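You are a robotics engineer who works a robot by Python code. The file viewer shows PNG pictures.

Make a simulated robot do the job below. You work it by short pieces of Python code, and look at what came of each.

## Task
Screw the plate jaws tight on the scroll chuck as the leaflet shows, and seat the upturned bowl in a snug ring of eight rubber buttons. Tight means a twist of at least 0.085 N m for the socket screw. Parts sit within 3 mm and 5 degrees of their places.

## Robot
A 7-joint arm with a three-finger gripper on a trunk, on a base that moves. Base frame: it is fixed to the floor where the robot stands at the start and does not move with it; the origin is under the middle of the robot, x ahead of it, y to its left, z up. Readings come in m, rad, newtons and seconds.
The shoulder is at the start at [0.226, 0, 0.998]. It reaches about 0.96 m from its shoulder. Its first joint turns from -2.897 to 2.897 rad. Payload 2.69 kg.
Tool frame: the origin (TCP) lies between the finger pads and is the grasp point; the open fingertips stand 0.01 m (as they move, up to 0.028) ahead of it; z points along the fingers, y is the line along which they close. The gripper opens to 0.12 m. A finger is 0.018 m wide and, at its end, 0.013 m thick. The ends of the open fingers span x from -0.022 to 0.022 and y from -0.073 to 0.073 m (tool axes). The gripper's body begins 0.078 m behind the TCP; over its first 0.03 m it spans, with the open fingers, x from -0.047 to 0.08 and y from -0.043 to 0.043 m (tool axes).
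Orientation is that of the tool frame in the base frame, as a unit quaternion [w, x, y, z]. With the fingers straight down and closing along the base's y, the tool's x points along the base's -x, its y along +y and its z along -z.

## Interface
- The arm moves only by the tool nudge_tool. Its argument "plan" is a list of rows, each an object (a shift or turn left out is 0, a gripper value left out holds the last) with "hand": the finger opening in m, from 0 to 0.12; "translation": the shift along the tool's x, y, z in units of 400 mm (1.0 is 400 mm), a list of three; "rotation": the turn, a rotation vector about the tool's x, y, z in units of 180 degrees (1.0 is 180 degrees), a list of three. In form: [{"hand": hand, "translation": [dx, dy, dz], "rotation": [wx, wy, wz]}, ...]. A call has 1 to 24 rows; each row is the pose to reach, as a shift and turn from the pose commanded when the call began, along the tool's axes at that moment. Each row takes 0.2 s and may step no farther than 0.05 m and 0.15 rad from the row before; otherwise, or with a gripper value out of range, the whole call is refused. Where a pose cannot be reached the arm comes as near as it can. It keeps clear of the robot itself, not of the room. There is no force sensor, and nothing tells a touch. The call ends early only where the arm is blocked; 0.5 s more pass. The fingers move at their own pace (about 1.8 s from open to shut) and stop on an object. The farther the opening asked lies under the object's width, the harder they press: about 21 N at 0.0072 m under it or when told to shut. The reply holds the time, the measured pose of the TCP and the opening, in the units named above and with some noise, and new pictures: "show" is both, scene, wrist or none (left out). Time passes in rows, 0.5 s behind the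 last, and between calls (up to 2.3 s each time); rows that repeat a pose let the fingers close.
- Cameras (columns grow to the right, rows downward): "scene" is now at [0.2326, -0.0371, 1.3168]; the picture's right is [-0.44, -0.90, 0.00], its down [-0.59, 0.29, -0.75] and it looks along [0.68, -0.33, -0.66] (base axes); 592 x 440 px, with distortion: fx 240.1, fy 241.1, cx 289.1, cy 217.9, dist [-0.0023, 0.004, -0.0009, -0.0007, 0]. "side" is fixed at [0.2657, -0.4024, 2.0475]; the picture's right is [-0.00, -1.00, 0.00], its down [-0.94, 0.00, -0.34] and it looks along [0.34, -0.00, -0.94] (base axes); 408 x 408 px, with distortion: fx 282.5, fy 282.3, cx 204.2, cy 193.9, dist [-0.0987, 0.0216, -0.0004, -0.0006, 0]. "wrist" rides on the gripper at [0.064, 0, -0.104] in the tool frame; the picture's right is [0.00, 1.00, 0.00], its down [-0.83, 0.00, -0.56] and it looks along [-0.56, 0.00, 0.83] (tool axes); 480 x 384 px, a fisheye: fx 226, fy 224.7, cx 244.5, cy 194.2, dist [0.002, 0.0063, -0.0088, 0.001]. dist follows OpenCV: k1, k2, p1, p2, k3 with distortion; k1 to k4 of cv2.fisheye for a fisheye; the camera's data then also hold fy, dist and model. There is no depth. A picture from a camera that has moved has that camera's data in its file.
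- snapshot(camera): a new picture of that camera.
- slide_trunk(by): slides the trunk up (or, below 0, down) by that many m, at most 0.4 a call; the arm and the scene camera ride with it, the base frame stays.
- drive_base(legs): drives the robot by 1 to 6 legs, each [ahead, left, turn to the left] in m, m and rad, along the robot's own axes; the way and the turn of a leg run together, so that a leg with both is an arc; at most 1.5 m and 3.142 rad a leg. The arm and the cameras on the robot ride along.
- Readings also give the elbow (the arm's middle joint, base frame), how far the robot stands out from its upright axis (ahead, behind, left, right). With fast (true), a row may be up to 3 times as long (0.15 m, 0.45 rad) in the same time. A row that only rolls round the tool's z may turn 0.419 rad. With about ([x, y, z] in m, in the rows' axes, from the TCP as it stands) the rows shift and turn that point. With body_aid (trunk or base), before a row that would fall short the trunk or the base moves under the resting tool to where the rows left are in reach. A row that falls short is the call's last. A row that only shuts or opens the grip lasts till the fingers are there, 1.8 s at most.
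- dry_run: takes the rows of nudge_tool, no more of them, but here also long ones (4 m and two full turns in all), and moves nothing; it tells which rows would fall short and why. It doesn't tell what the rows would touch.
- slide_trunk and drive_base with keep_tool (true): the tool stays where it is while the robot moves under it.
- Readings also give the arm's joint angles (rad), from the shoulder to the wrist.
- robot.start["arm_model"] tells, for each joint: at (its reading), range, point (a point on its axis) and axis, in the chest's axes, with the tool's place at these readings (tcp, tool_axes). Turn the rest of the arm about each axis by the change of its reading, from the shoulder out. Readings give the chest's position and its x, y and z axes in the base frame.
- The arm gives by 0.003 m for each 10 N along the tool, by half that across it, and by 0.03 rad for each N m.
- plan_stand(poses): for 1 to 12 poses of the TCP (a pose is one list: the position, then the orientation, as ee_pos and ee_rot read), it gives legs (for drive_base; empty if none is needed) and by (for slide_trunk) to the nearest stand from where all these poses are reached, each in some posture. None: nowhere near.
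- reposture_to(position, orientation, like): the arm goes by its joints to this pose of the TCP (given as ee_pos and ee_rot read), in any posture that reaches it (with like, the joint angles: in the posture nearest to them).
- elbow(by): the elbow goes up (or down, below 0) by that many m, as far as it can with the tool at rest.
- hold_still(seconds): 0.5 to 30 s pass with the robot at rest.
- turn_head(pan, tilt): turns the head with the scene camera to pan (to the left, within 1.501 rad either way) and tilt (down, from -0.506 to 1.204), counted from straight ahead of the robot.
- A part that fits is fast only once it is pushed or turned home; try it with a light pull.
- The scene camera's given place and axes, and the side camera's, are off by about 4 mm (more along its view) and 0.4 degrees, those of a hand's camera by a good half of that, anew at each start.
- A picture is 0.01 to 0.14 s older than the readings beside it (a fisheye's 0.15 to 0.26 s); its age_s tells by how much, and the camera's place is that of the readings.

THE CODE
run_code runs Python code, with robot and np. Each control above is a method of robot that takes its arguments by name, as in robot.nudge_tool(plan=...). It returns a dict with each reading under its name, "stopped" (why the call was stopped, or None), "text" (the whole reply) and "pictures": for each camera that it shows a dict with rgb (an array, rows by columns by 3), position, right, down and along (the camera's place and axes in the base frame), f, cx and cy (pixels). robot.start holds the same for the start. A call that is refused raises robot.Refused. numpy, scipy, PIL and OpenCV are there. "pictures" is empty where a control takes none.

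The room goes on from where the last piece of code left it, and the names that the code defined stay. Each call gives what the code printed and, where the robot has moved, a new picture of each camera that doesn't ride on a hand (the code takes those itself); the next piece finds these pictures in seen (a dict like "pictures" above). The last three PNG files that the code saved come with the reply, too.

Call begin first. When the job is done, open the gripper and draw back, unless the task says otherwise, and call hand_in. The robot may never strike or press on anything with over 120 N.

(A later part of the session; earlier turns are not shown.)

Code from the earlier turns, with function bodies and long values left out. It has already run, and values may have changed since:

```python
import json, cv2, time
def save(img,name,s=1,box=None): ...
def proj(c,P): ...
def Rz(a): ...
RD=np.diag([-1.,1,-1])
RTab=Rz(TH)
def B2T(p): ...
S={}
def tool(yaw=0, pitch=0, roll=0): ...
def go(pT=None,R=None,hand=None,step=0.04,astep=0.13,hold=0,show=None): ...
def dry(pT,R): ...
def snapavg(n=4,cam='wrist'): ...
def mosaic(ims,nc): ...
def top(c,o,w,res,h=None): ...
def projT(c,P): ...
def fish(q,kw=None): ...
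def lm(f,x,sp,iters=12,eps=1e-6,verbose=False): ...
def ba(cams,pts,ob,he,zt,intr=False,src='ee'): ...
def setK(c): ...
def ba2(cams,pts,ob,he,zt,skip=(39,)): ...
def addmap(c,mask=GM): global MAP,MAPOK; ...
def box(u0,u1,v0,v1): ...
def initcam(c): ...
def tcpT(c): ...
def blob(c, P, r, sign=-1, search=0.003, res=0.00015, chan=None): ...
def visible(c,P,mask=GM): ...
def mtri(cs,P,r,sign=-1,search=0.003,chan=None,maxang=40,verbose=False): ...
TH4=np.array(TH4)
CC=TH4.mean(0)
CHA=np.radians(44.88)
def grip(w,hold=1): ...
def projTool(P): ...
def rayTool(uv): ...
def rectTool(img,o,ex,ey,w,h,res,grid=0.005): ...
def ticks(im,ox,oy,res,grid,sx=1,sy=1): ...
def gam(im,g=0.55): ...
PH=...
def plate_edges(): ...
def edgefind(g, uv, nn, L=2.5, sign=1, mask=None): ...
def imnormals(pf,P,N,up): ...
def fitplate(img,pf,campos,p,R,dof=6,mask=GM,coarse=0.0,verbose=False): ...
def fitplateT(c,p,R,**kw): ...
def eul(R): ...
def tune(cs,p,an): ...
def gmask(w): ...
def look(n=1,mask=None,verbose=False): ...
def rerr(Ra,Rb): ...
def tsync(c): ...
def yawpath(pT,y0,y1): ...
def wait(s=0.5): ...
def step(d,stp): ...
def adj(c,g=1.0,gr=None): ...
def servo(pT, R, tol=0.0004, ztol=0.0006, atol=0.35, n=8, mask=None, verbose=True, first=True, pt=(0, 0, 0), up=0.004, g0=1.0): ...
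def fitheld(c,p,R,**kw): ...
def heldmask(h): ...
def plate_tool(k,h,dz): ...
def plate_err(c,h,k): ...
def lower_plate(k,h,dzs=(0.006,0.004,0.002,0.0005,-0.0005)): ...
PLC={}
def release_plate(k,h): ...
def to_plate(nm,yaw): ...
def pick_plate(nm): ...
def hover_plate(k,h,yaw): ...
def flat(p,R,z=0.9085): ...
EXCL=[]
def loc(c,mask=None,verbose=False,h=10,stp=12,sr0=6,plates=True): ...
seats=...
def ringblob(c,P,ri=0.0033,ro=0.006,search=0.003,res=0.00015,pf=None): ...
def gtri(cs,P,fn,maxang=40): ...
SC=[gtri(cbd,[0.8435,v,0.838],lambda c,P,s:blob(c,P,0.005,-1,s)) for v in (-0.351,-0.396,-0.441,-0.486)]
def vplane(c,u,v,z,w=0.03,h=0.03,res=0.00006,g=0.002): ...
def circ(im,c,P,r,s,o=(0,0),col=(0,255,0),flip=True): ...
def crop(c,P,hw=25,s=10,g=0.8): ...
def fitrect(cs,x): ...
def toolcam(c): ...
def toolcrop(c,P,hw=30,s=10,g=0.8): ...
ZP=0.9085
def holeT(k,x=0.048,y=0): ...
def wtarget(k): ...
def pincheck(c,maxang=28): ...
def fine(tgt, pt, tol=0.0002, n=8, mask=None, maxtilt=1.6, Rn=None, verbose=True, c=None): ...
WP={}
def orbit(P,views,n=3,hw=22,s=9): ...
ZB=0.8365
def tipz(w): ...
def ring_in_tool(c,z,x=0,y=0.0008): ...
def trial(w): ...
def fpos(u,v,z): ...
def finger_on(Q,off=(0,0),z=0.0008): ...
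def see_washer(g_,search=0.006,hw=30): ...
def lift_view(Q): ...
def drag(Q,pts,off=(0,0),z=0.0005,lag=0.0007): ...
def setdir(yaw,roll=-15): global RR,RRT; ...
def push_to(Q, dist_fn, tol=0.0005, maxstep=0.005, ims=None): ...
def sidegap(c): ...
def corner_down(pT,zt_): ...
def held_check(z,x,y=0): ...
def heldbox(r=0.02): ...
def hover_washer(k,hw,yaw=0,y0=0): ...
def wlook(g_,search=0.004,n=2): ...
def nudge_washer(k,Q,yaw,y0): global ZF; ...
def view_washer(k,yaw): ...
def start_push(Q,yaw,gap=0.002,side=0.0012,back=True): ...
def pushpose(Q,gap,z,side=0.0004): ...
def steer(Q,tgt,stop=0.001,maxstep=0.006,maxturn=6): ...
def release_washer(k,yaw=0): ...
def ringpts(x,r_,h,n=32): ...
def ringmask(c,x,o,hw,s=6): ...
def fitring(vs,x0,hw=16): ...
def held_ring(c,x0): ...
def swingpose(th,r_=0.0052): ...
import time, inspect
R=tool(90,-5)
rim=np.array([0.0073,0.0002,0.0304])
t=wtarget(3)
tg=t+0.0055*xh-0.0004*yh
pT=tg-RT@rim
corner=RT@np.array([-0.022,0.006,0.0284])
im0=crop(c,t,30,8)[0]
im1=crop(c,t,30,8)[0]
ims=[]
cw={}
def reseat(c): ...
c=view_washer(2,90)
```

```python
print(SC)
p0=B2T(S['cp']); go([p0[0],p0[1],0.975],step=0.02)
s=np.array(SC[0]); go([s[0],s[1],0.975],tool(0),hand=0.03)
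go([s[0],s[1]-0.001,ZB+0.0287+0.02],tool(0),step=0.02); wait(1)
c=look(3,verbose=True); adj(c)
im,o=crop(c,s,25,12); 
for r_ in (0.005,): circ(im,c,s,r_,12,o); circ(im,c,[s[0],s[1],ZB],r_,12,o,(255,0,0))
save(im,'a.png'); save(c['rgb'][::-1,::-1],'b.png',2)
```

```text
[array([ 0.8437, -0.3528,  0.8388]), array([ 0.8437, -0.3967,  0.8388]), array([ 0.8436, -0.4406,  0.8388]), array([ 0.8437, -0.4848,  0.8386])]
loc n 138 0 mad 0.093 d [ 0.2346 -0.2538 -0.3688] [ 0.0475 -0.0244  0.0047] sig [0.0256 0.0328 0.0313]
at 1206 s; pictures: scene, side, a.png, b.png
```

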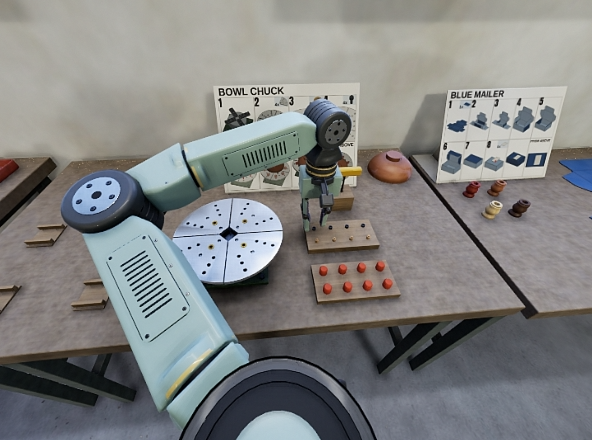

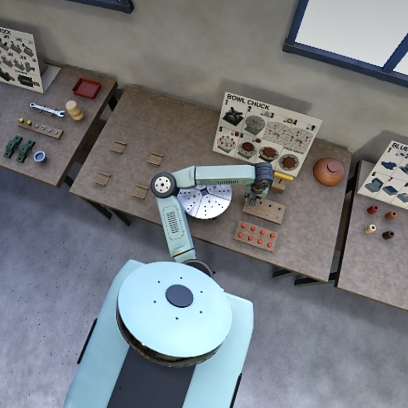

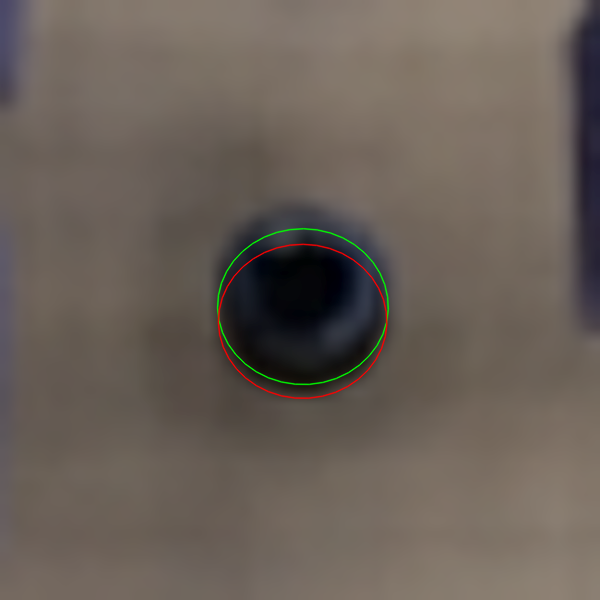

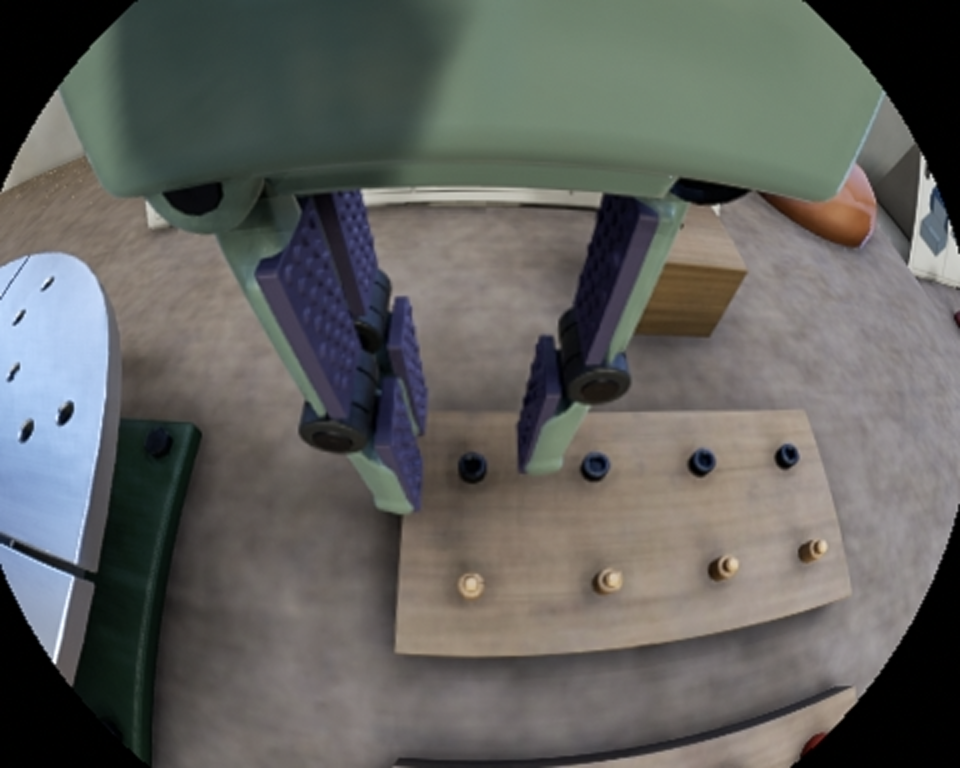

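```python
def headbox():
    return heldbox(0.012)
grip(0.016,2)
pT=np.array([s[0],s[1]-0.001,ZB+tipz(0.016)+0.0003])
c=servo(pT+[0,0,0.008],tool(0),tol=0.0008,ztol=0.001,atol=0.6,pt=(0,0,0.026),g0=0.6,n=4)
c=servo(pT,tool(0),tol=0.0005,ztol=0.0005,atol=0.5,pt=(0,0,0.026),g0=0.4,n=8,up=0.003)
ims=[crop(c,s,25,8)[0]]
for w in (0.0095,0.006):
    grip(w,2); wait(0.5); c=look(2); print(w,S['w'],c['T']-pT); ims.append(crop(c,s,25,8)[0])
save(mosaic(ims,3),'a.png')
```

```text
servo 0 e mm [ 0.58 -0.18 -0.66] deg [ 0.08 -0.09  0.32] n 117
 servo 0 e mm [-0.13  0.86  0.22] deg [ 0.03 -0.09  0.29] n 97
 servo 1 e mm [-0.17  0.18  0.07] deg [-0.24 -0.08 -0.01] n 104
0.0095 0.0096 [ 0.0002 -0.0003 -0.    ]
0.006 0.0064 [ 0.0001 -0.0003  0.0004]
at 1213 s; pictures: scene, side, a.png
```

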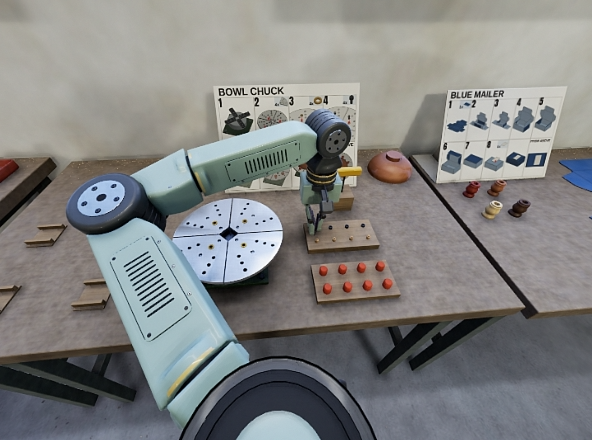

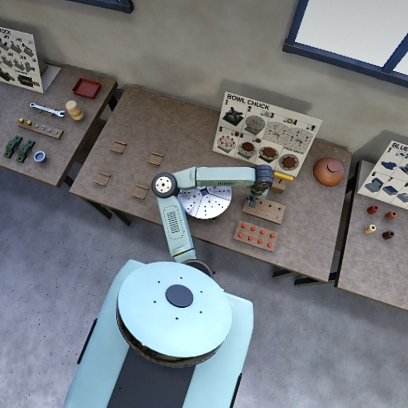

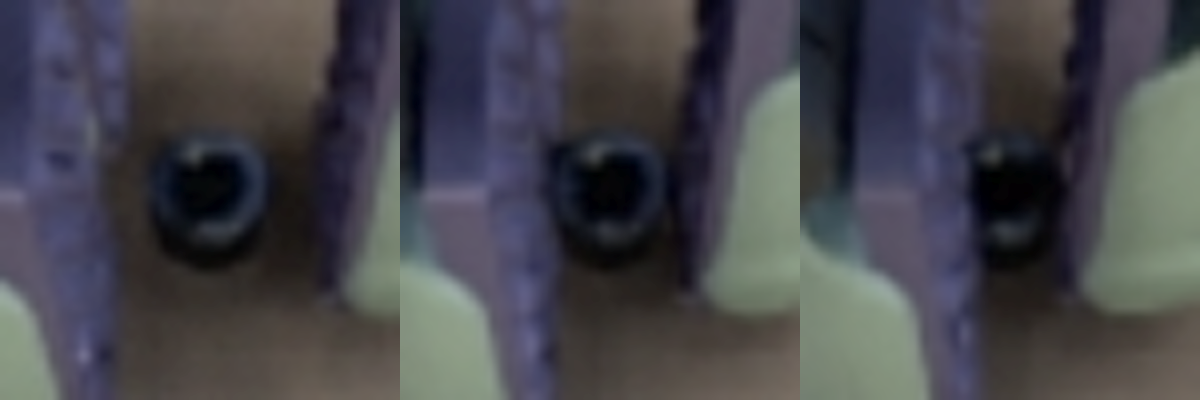

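```python
grip(0.0028,2); wait(0.5); c=look(2); print(S['w'],c['T']-pT); ims=[toolcrop(c,[0,0,0.03],28,7,0.6)]
for dz in (0.005,0.012,0.03):
    go(pT+[0,0,dz],step=0.003); wait(0.5); c=look(3,mask=heldbox()); print(S['w'],c['T']-pT); ims.append(toolcrop(c,[0,0,0.03],28,7,0.6))
save(mosaic(ims,4),'a.png')
```

```text
0.0057 [-0.0001 -0.0004  0.0007]
0.0053 [-0.0001 -0.0004  0.0045]
0.0053 [-0.0004 -0.0004  0.0124]
0.0053 [-0.0006 -0.0011  0.0295]
at 1219 s; pictures: scene, side, a.png
```

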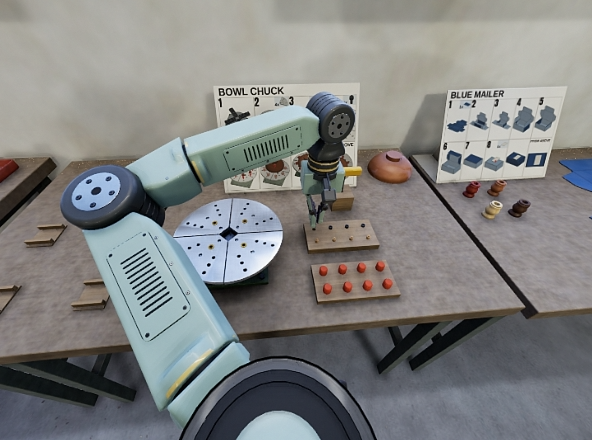

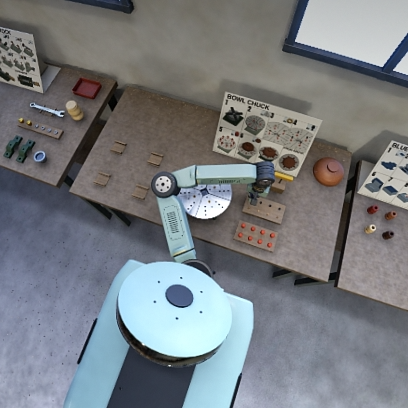

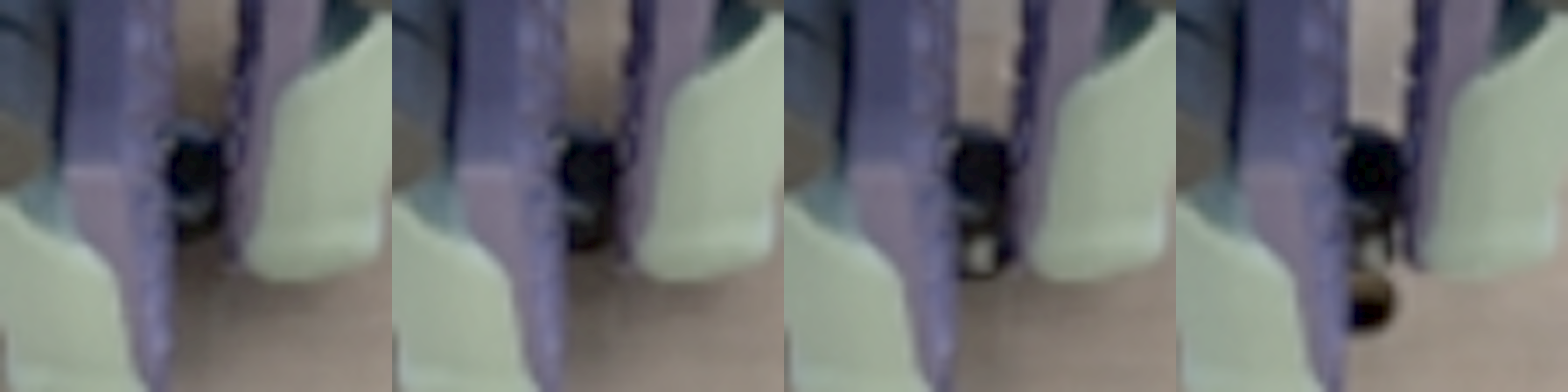

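```python
p0=B2T(S['cp']); go([p0[0],p0[1],0.985],step=0.02)
go([0.80,-0.20,0.985],step=0.03); wait(1)
c=look(6,mask=heldbox(),verbose=True); adj(c); print(S['w'])
ct=toolcam(c); im,o=crop(ct,RD@[0,0.001,0.034],20,16,0.6); im2=im.copy()
for z,r_ in ((0.0235,.005),(0.0295,.005),(0.0455,.003)): circ(im2,ct,RD@[0,0.0016,z],r_,16,o)
save(mosaic([im,im2],2),'a.png')
sc=snapavg(4,'scene'); uv=projT(sc,B2T(S['p'])+[0,0,-0.03]); u0,v0=np.round(uv).astype(int)
save(sc['rgb'][v0-30:v0+30,u0-30:u0+30],'b.png',10)
```

```text
loc n 61 516 mad 0.108 d [-0.5357 -0.1726 -0.0238] [ 0.1717 -0.0928  0.0444] sig [0.0676 0.0542 0.0376]
0.0053
at 1223 s; pictures: scene, side, a.png, b.png
```

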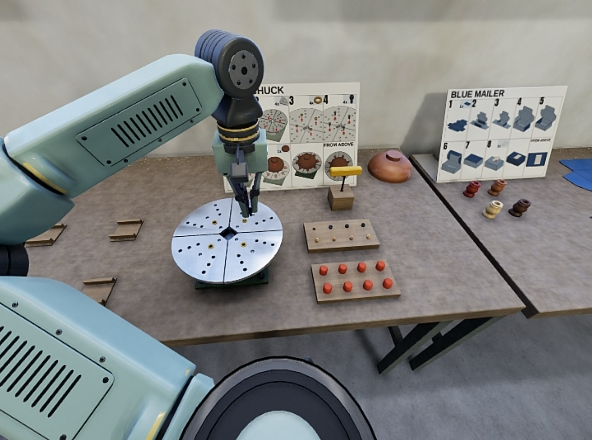

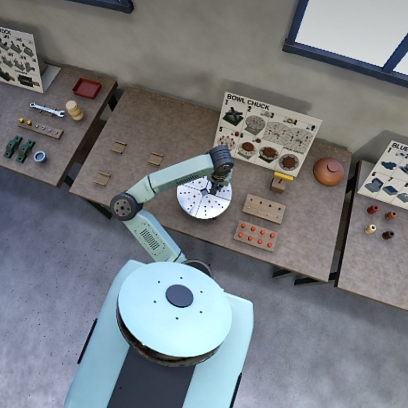

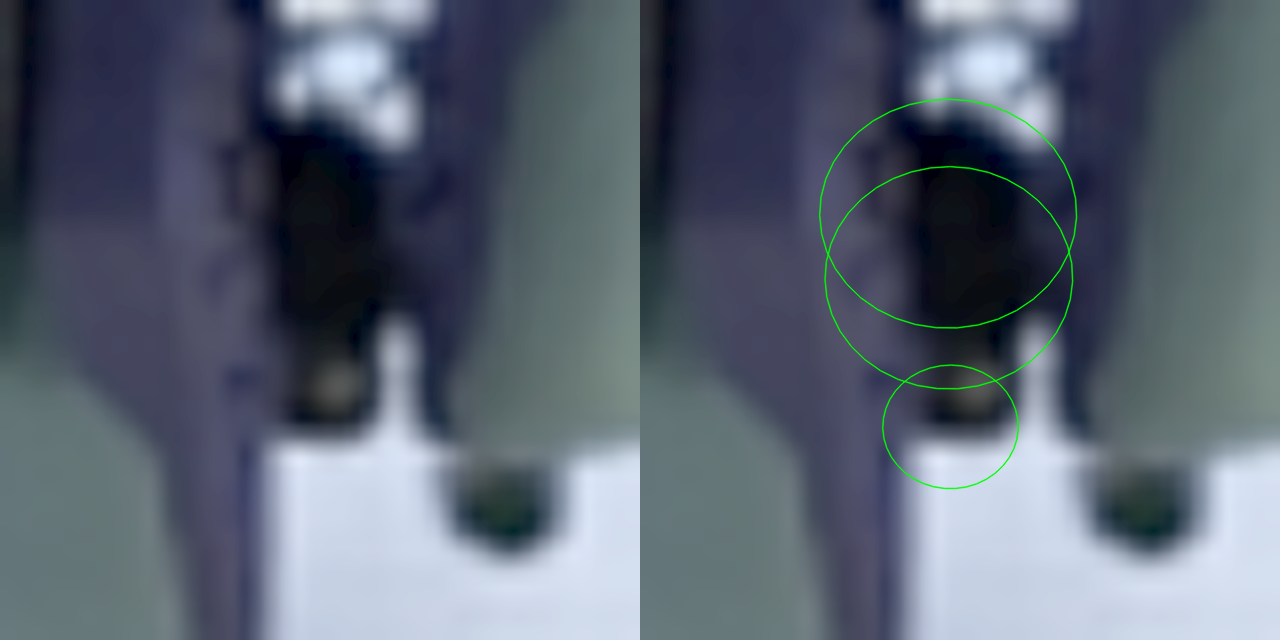

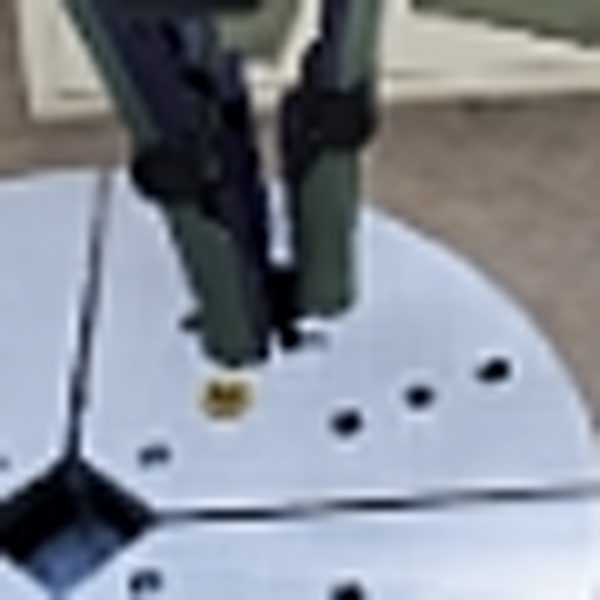

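```python
print(B2T(np.array(sc['position'])),B2T(np.array(sc['along'])),B2T(np.array(sc['right'])))
print({k:v for k,v in S['r'].items() if k not in('pictures','text')})
```

```text
[ 0.4315 -0.2474  1.3053] [ 0.6956 -0.0616 -0.7158] [-0.0881 -0.9961  0.    ]
{'stopped': None, 't': 1223.3, 'ee_pos': [0.6865, -0.4563, 0.9858], 'ee_rot': [0.0, 0.169, 0.986, 0.002], 'gripper_width': 0.0053, 'joint angles': [-1.175, 1.881, 1.121, 2.012, 1.086, 1.822, 2.183], 'elbow': [0.5634, -0.1322, 1.1198], 'trunk travel left (down, up)': [-0.571, 0.042], 'robot x, y, heading': [0.101, -0.2969, -0.33], 'stands out': [0.657, 0.306, 0.369, 0.306], 'chest position': [0.2219, -0.3332, 0.9939], 'chest axes': [[0.9468, -0.3217, 0.0], [0.3217, 0.9468, 0.0], [0.0, 0.0, 1.0]], 'head pan, tilt': [-0.099, 0.798]}
at 1223 s; pictures: none, as the robot has not moved
```

```python
dry([0.64,-0.247,1.33],tool(0)); dry([0.66,-0.247,1.25],tool(0)); dry([0.66,-0.247,1.25],tool(90))
```

```text
would fall short: row 1 (row 1: the arm would meet the robot's body; short by 0.214 m and 0.0 rad; no clear posture reaches the last pose from here; with body_aid the robot looks for a place from which the rows are in reach)
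would fall short: row 1 (row 1: the arm would meet the robot's body; short by 0.126 m and 0.0 rad; no clear posture reaches the last pose from here; it does with the tool turned by [-0.489, 0.175, 0.0] rad about the base axes; with body_aid the robot looks for a place from which the rows are in reach)
would fall short: row 1 (row 1: the arm would meet the robot's body; short by 0.127 m and 0.663 rad; no clear posture reaches the last pose from here; it does with the tool turned by [-0.471, -0.227, 0.0] rad about the base axes; with body_aid the robot looks for a place from which the rows are in reach)
at 1223 s; pictures: scene, side
```

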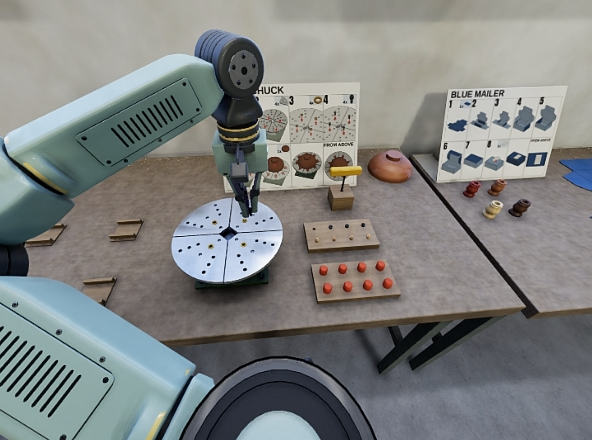

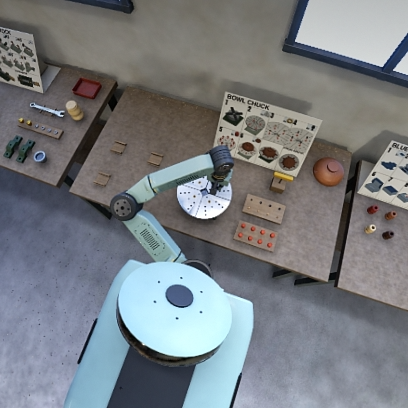

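```python
for P,pt_ in (([0.64,-0.27,1.17],-40),([0.62,-0.30,1.2],-45),([0.60,-0.30,1.22],-55),([0.66,-0.30,1.15],-35)):
    print(P,pt_); dry(P,tool(0,pt_))
```

```text
[0.64, -0.27, 1.17] -40
would fall short: row 1 (row 1: joint 2, 6 at its end (1 is at the shoulder); short by 0.11 m and 0.297 rad; no clear posture reaches the last pose from here; it does with the base 0.071 m ahead and 0.071 to the left; it does with the tool turned by [-0.384, 0.14, 0.332] rad about the base axes; with body_aid the robot looks for a place from which the rows are in reach)
[0.62, -0.3, 1.2] -45
would fall short: row 1 (row 1: joint 2, 6 at its end (1 is at the shoulder); short by 0.147 m and 0.401 rad; no clear posture reaches the last pose from here; it does with the base 0.1 m ahead and 0.0 to the left; it does with the tool turned by [-0.175, 0.07, 0.192] rad about the base axes; with body_aid the robot looks for a place from which the rows are in reach)
[0.6, -0.3, 1.22] -55
would fall short: row 1 (row 1: joint 2, 6 at its end (1 is at the shoulder); short by 0.184 m and 0.559 rad; no clear posture reaches the last pose from here; it does with the base 0.1 m ahead and 0.0 to the left; it does with the tool turned by [-0.14, 0.052, 0.209] rad about the base axes; with body_aid the robot looks for a place from which the rows are in reach)
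[0.66, -0.3, 1.15] -35
would fall short: row 1 (row 1: joint 2, 6 at its end (1 is at the shoulder); short by 0.076 m and 0.192 rad; no clear posture reaches the last pose from here; it does with the base 0.1 m ahead and 0.0 to the left; it does with the tool turned by [-0.209, 0.07, 0.157] rad about the base axes; with body_aid the robot looks for a place from which the rows are in reach)
at 1223 s; pictures: scene, side
```

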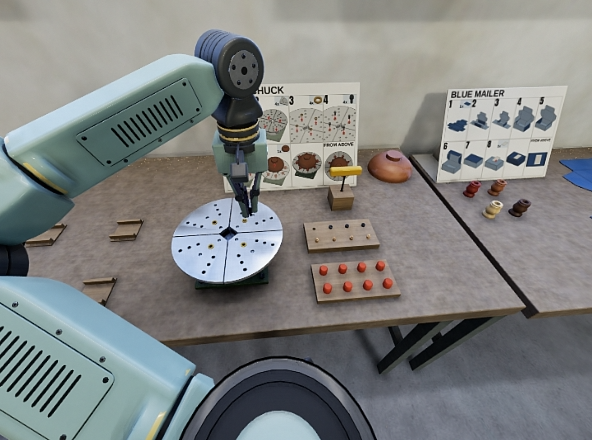

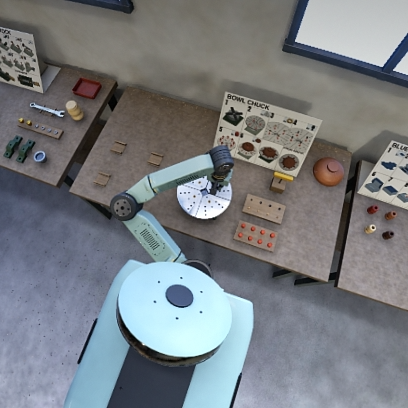

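```python
TIP=np.array([0,0.0015,0.0415])
def wview(k,yaw,dx=0.04,dz=0.052):
    t=wtarget(k); RT=RTab.T@tool(yaw); go(t+[0,0,dz]-RT@[dx,0,0],tool(yaw),step=0.02); wait(1)
    c=look(4,mask=heldbox(),verbose=True); adj(c,0.6); reseat(c); Q,s_=ringblob(c,t+[0,0,0.0014],search=0.004); WP[k]=Q; print('washer - thread',(Q-TH4[k])[:2]*1e3,'- hole',(Q-holeT(k))[:2]*1e3,s_)
    return c
k=0; c=wview(k,0); im0=gam(top(c,wtarget(k)+[0,0,0.0014],0.024,0.00005),0.6)
R=tool(0); RT=RTab.T@R; Q=WP[k].copy(); Q[2]=ZP+0.0016
c=servo(Q+[0,0,0.004]-RT@TIP,R,tol=0.0006,ztol=0.0006,atol=0.5,mask=heldbox(),pt=TIP,g0=0.5,n=6)
c=look(4,mask=heldbox())
im,o=crop(c,Q,20,12,0.6); im2=im.copy(); circ(im2,c,Q,0.006,12,o); circ(im2,c,Q,0.0032,12,o); circ(im2,c,c['T']+c['TR']@TIP,0.003,12,o,(255,0,0))
save(mosaic([im0,im,im2],3),'a.png')
```

```text
loc n 153 457 mad 0.063 d [-0.7439  0.7443 -0.1765] [ 0.1159 -0.1424 -0.0519] sig [0.0406 0.0411 0.0227]
   3 [-0.65  0.62  0.  ] [ 0.    0.   -0.16]   2 [-0.46  0.73  0.  ] [ 0.    0.   -0.11]   1 [-0.04  0.3   0.  ] [ 0.    0.   -0.24]   0 [-0.15  0.81  0.  ] [0.   0.   0.06]
washer - thread [-0.0724  0.4659] - hole [ 0.0959 -0.276 ] 0.04935203
 servo 0 e mm [0.68 0.15 1.73] deg [-0.05 -0.12  0.07] n 128
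 servo 1 e mm [0.65 0.19 0.73] deg [-0.06 -0.16  0.08] n 133
 servo 2 e mm [ 0.01 -0.66 -0.5 ] deg [-0.06 -0.13  0.06] n 132
 servo 3 e mm [-0.16 -0.28 -1.75] deg [0.47 0.31 0.07] n 135
 servo 4 e mm [-0.12  0.2  -0.76] deg [ 0.22  0.09 -0.17] n 132
 servo 5 e mm [-0.18  0.24 -0.63] deg [ 0.22  0.08 -0.19] n 132
 servo 6 e mm [-0.26  0.25  0.16] deg [ 0.23  0.09 -0.18] n 132
at 1235 s; pictures: scene, side, a.png
```

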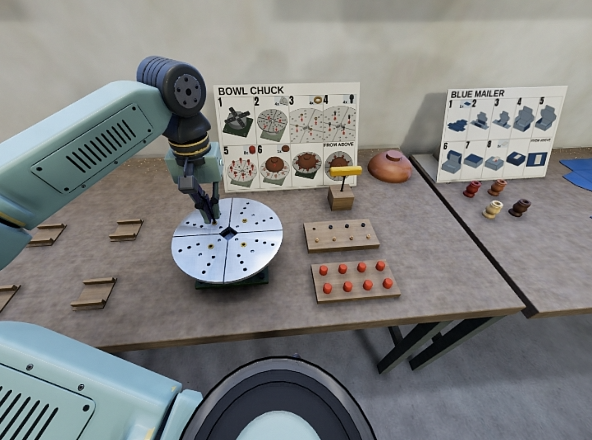

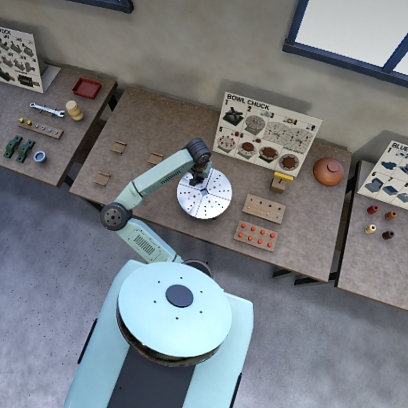

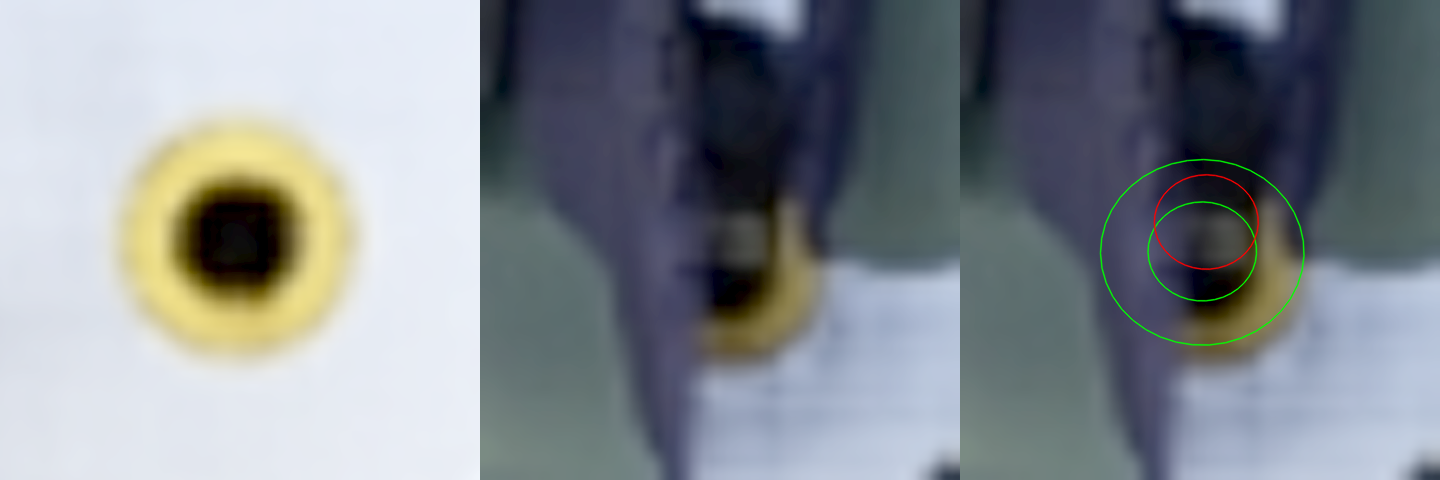

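```python
print(c['T'],rerr(c['TR'],RT),c['dx'])
for kk in range(4):
    for (x_,y_) in PH:
        P=holeT(kk,x_,y_)
        if visible(c,P,c['mask']):
            Pb,s_=blob(c,P,0.0036); print(kk,np.round([x_*1e3,y_*1e3]),np.round((Pb-P)[:2]*1e3,2),round(s_))
for kk in (1,2,3):
    if visible(c,WP[kk],c['mask']): print('w',kk,(ringblob(c,WP[kk])[0]-WP[kk])*1e3)
print(WP)
im=cv2.resize(c['rgb'][::-1,::-1],None,fx=3,fy=3,interpolation=cv2.INTER_CUBIC).copy()
for kk in range(4):
    for (x_,y_) in PH: circ(im,c,holeT(kk,x_,y_),0.0036,3)
    circ(im,c,WP[kk],0.006,3,col=(255,0,0))
save(im,'a.png')
```

```text
[ 0.8182 -0.1162  0.9554] [-0.2301 -0.083   0.1759] [-0.0002  0.0002  0.0002  0.0013 -0.0016 -0.0015]
0 [26.  0.] [-0.08  0.23] 58
0 [61. 25.] [0.06 0.07] 81
0 [78. 32.] [0.22 0.14] 78
0 [94. 39.] [0.27 0.16] 81
1 [26.  0.] [0.35 0.17] 64
1 [48.  0.] [-0.14 -0.51] 77
1 [74.  0.] [ 0.07 -0.2 ] 68
1 [61. 25.] [ 0.38 -0.17] 101
1 [ 61. -25.] [-0.06  0.05] 80
1 [ 78. -32.] [-0.26  0.03] 79
1 [ 94. -39.] [-0.39 -0.03] 76
2 [26.  0.] [-0.12 -0.14] 64
2 [48.  0.] [-0.69 -1.19] 71
2 [74.  0.] [-0.01  0.01] 56
2 [61. 25.] [-0.18  0.02] 76
2 [78. 32.] [0.02 0.  ] 70
2 [94. 39.] [0.06 0.22] 68
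2 [ 61. -25.] [ 0.02 -0.04] 94
3 [26.  0.] [-0.01 -0.07] 57
3 [48.  0.] [ 1.36 -1.11] 49
3 [74.  0.] [ 0.06 -0.04] 49
3 [61. 25.] [-0.07 -0.06] 80
3 [78. 32.] [0.02 0.  ] 85
3 [94. 39.] [-0.06 -0.02] 84
3 [ 61. -25.] [-0.11 -0.08] 78
3 [ 78. -32.] [-0.05  0.06] 82
3 [ 94. -39.] [-0.02  0.21] 81
w 1 [0.2663 0.502  0.    ]
w 2 [0.2511 0.4294 0.    ]
w 3 [0.342  0.5453 0.    ]
{0: array([ 0.818 , -0.1146,  0.9099]), 1: array([ 0.7497, -0.1157,  0.9097]), 2: array([ 0.7485, -0.1829,  0.9097]), 3: array([ 0.8179, -0.1827,  0.9097])}
at 1235 s; pictures: a.png
```

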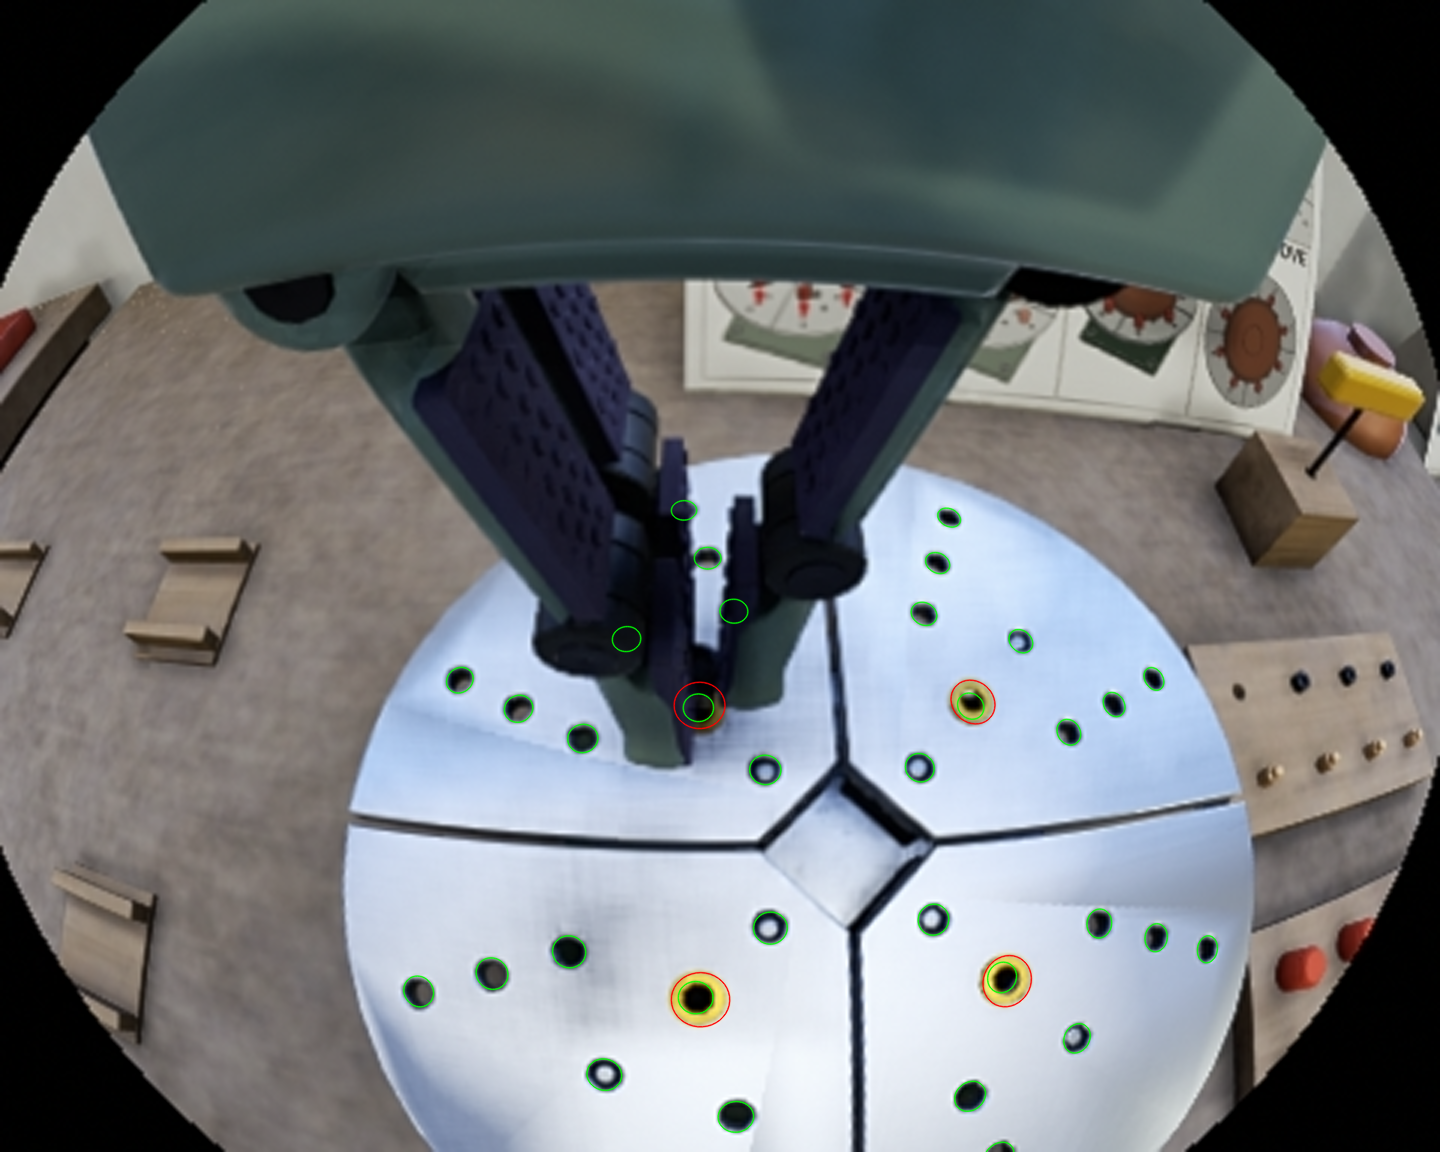

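```python
c_h=c
go(B2T(S['cp'])+[0,0,0.006],step=0.003)
c=wview(0,0)
c2=wview(0,0,dx=0.02,dz=0.052)
ims=[]
for cc_ in (c,c2,c_h):
    im=gam(top(cc_,Q,0.02,0.00005),0.6).copy(); cv2.circle(im,(200,200),120,(0,255,0),1,cv2.LINE_AA); cv2.circle(im,(200,200),64,(0,255,0),1,cv2.LINE_AA); ims.append(im)
save(mosaic(ims,3),'a.png')
```

```text
loc n 147 461 mad 0.060 d [-0.2816  0.2146 -0.331 ] [ 0.012  -0.1657 -0.02  ] sig [0.0348 0.0364 0.0215]
   3 [-0.58  0.7   0.  ] [ 0.    0.   -0.18]   2 [-0.37  0.74  0.  ] [ 0.    0.   -0.19]   1 [-0.08  0.25  0.  ] [ 0.    0.   -0.23]   0 [-0.13  0.88  0.  ] [0.   0.   0.04]
washer - thread [-1.6277  0.4398] - hole [-1.486  -0.3754] 0.053760182
loc n 116 554 mad 0.055 d [-0.7978 -0.1693 -1.0055] [-0.0081 -0.1099 -0.1218] sig [0.0363 0.0392 0.0253]
   3 [-0.54  0.65  0.  ] [ 0.    0.   -0.33]   2 [-0.42  0.7   0.  ] [0.  0.  0.1]   1 [0.06 0.16 0.  ] [0.   0.   0.41]   0 [-0.03  0.89  0.  ] [0.   0.   0.09]
washer - thread [-1.5367  0.3927] - hole [-1.4946 -0.4347] 0.048630945
at 1239 s; pictures: scene, side, a.png
```

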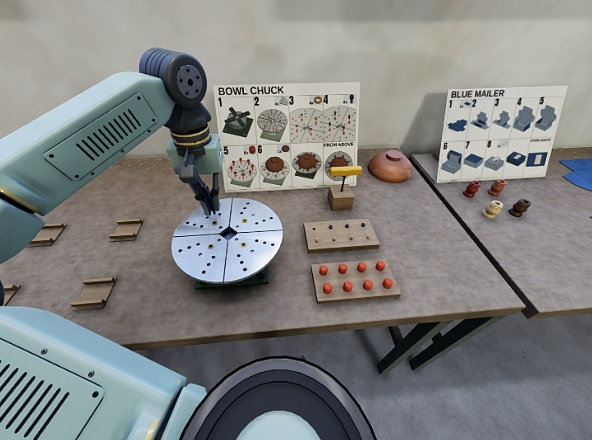

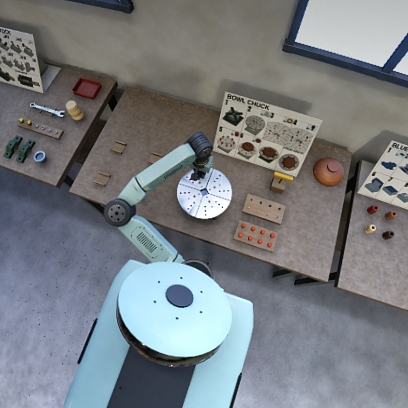

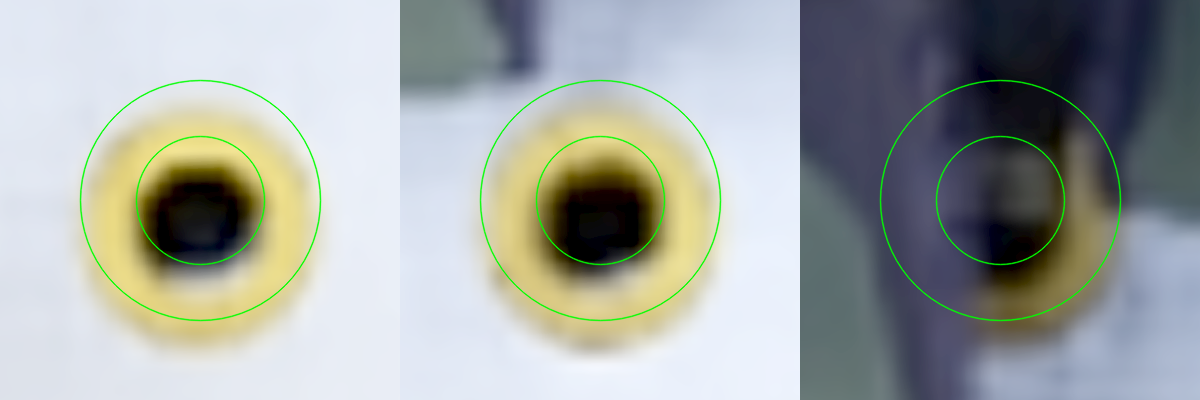

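```python
p0=B2T(S['cp']); go([p0[0],p0[1],1.0],step=0.02)
go([0.93,-0.28,1.0],step=0.03); wait(1)
c=look(8,mask=heldbox(),verbose=True); adj(c); print(S['w'])
ct=toolcam(c); im,o=crop(ct,RD@[0,0.001,0.034],20,16,0.6); im2=im.copy()
for z,r_ in ((0.0235,.005),(0.0295,.005),(0.0415,.003),(0.0455,.003)): circ(im2,ct,RD@[0,0.0015,z],r_,16,o)
save(mosaic([im,im2],2),'a.png')
for P,pt_ in (([0.72,-0.27,1.12],0),([0.72,-0.27,1.18],0),([0.70,-0.33,1.15],0),([0.70,-0.36,1.22],0),([0.66,-0.42,1.25],0),([0.70,-0.30,1.12],-15)):
    print(P,pt_); dry(P,tool(0,pt_))
```

```text
loc n 302 262 mad 0.072 d [-0.2981 -0.6967  0.0668] [ 0.0084  0.0208 -0.0508] sig [0.0654 0.0322 0.0198]
0.0053
[0.72, -0.27, 1.12] 0
every row is in reach
[0.72, -0.27, 1.18] 0
would fall short: row 1 (row 1: joint 2, 6 at its end (1 is at the shoulder); short by 0.036 m and 0.0 rad; no clear posture reaches the last pose from here; it does with the tool turned by [-0.244, 0.087, 0.0] rad about the base axes; with body_aid the robot looks for a place from which the rows are in reach)
[0.7, -0.33, 1.15] 0
every row is in reach
[0.7, -0.36, 1.22] 0
would fall short: row 1 (row 1: joint 2, 6 at its end (1 is at the shoulder); short by 0.1 m and 0.0 rad; no clear posture reaches the last pose from here; it does with the tool turned by [-0.244, 0.087, 0.0] rad about the base axes; with body_aid the robot looks for a place from which the rows are in reach)
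[0.66, -0.42, 1.25] 0
would fall short: row 1 (row 1: joint 2, 6 at its end (1 is at the shoulder); short by 0.149 m and 0.017 rad; no clear posture reaches the last pose from here; it does with the tool turned by [-0.489, 0.175, 0.0] rad about the base axes; with body_aid the robot looks for a place from which the rows are in reach)
[0.7, -0.3, 1.12] -15
every row is in reach
at 1243 s; pictures: scene, side, a.png
```

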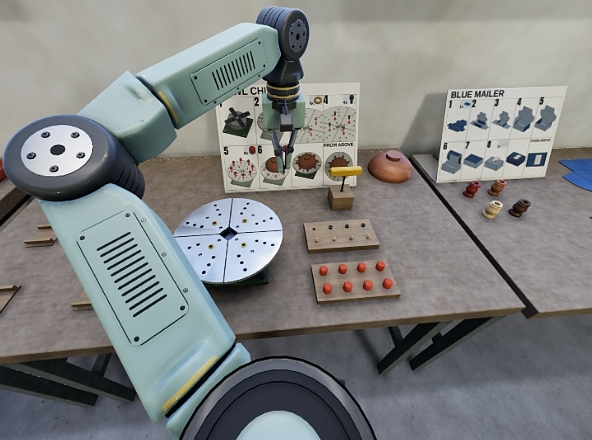

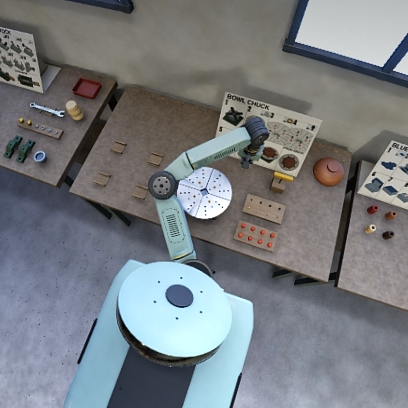

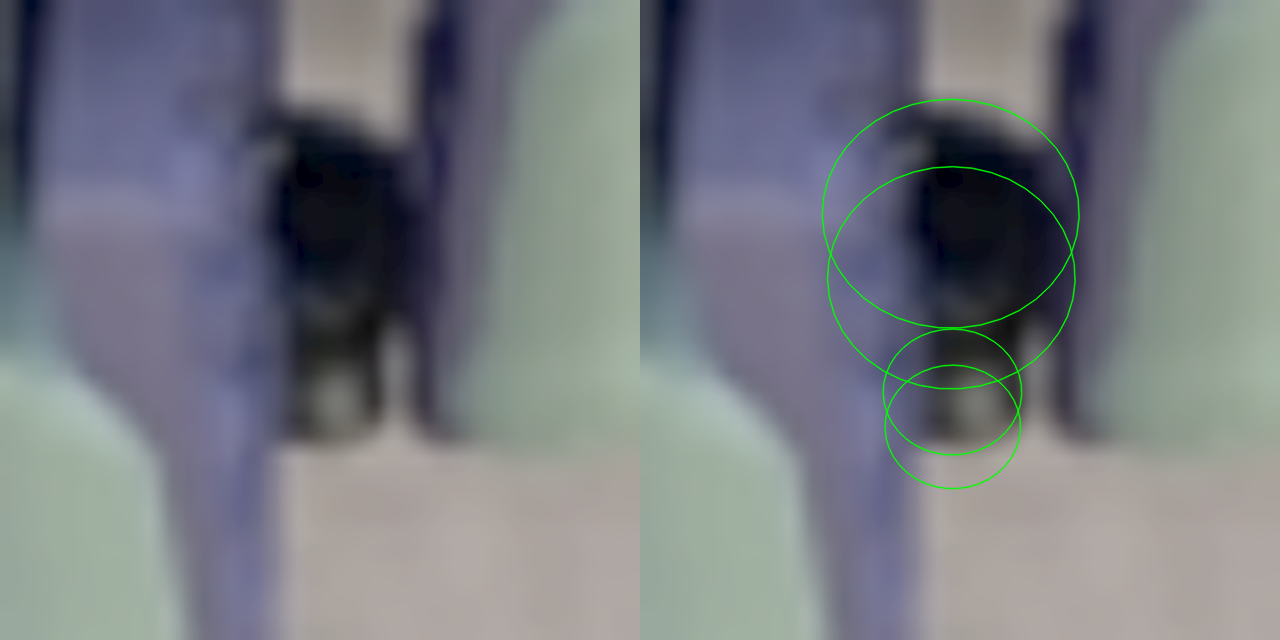

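```python
go([0.80,-0.33,1.10],step=0.03); go([0.70,-0.33,1.15],step=0.03); wait(1)
def sceneshot(pt,hw=22,s=14,n=6):
    sc=snapavg(n,'scene'); P=B2T(S['p']+S['R']@np.array(pt)); uv=projT(sc,P); o=np.round(uv).astype(int)-hw
    im=gam(cv2.resize(sc['rgb'][o[1]:o[1]+2*hw,o[0]:o[0]+2*hw],None,fx=s,fy=s,interpolation=cv2.INTER_CUBIC),0.7).copy()
    return sc,im,o
def scoverlay(sc,im,o,rings,s=14):
    im=im.copy(); an=np.linspace(0,2*np.pi,40)
    for (x_,y_,z_),r_ in rings:
        P=np.c_[x_+r_*np.cos(an),y_+r_*np.sin(an),np.full(40,z_)]@sc['tR'].T+sc['tp']
        uv=(proj(sc,P)-o+.5)*s-.5; cv2.polylines(im,[np.round(uv*16).astype(np.int32)],False,(0,255,0),1,cv2.LINE_AA,4)
    return im
ims=[]; scs=[]
for yaw in (-15,75):
    go(None,tool(yaw)); wait(1); sc,im,o=sceneshot([0,0,0.03]); scs.append((sc,im,o)); ims.append(im)
save(mosaic(ims,2),'a.png')
```

```text
at 1253 s; pictures: scene, side, a.png
```

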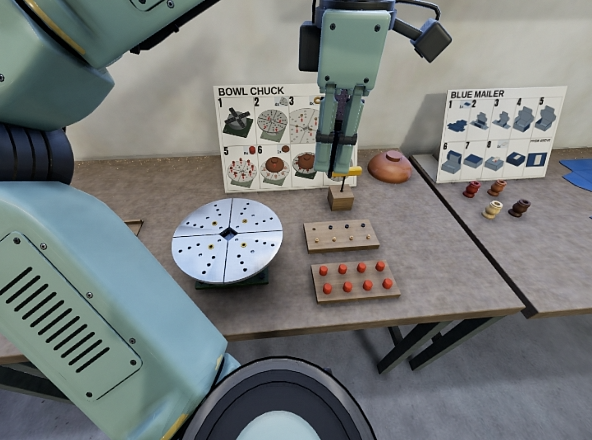

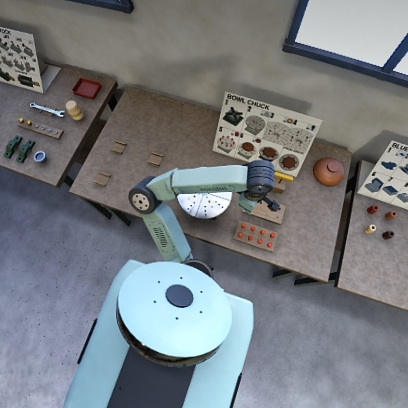

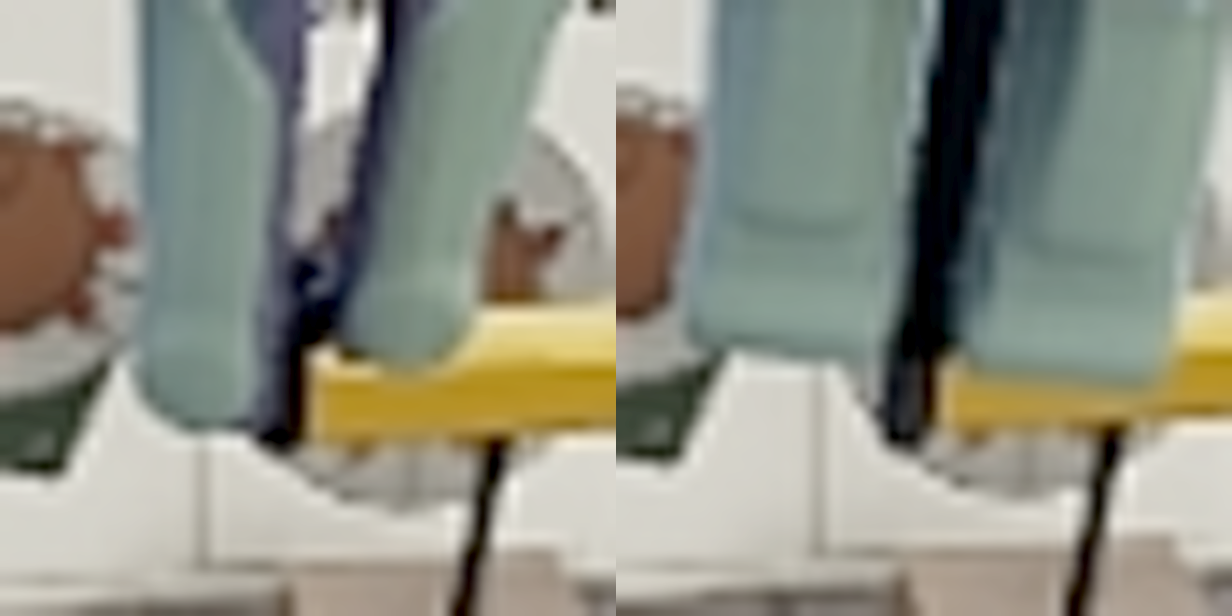

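```python
go([0.69,-0.285,1.105],tool(82),step=0.02); wait(1)
ims=[]; scs=[]
for yaw in (82,-25):
    go(None,tool(yaw)); wait(1); sc,im,o=sceneshot([0,0,0.03],n=8); scs.append((sc,im,o)); ims.append(im)
for sc,im,o in scs:
    im=scoverlay(sc,im,o,[((0,0.0015,0.0295),0.005),((0,0.0015,0.0415),0.003),((0,0.0015,0.0455),0.003)])
    for xs,ys in (((-0.022,-0.004),(0.00265,0.0156)),((0.004,0.022),(0.00265,0.0156)),((-0.009,0.009),(-0.00265,-0.0156))):
        P=np.array([[xs[0],ys[0],0.0278],[xs[1],ys[0],0.0278],[xs[1],ys[1],0.0278],[xs[0],ys[1],0.0278]])@sc['tR'].T+sc['tp']
        uv=(proj(sc,P)-o+.5)*14-.5; cv2.polylines(im,[np.round(uv*16).astype(np.int32)],True,(255,0,0),1,cv2.LINE_AA,4)
    ims.append(im)
save(mosaic(ims,2),'a.png')
```

```text
at 1261 s; pictures: scene, side, a.png
```

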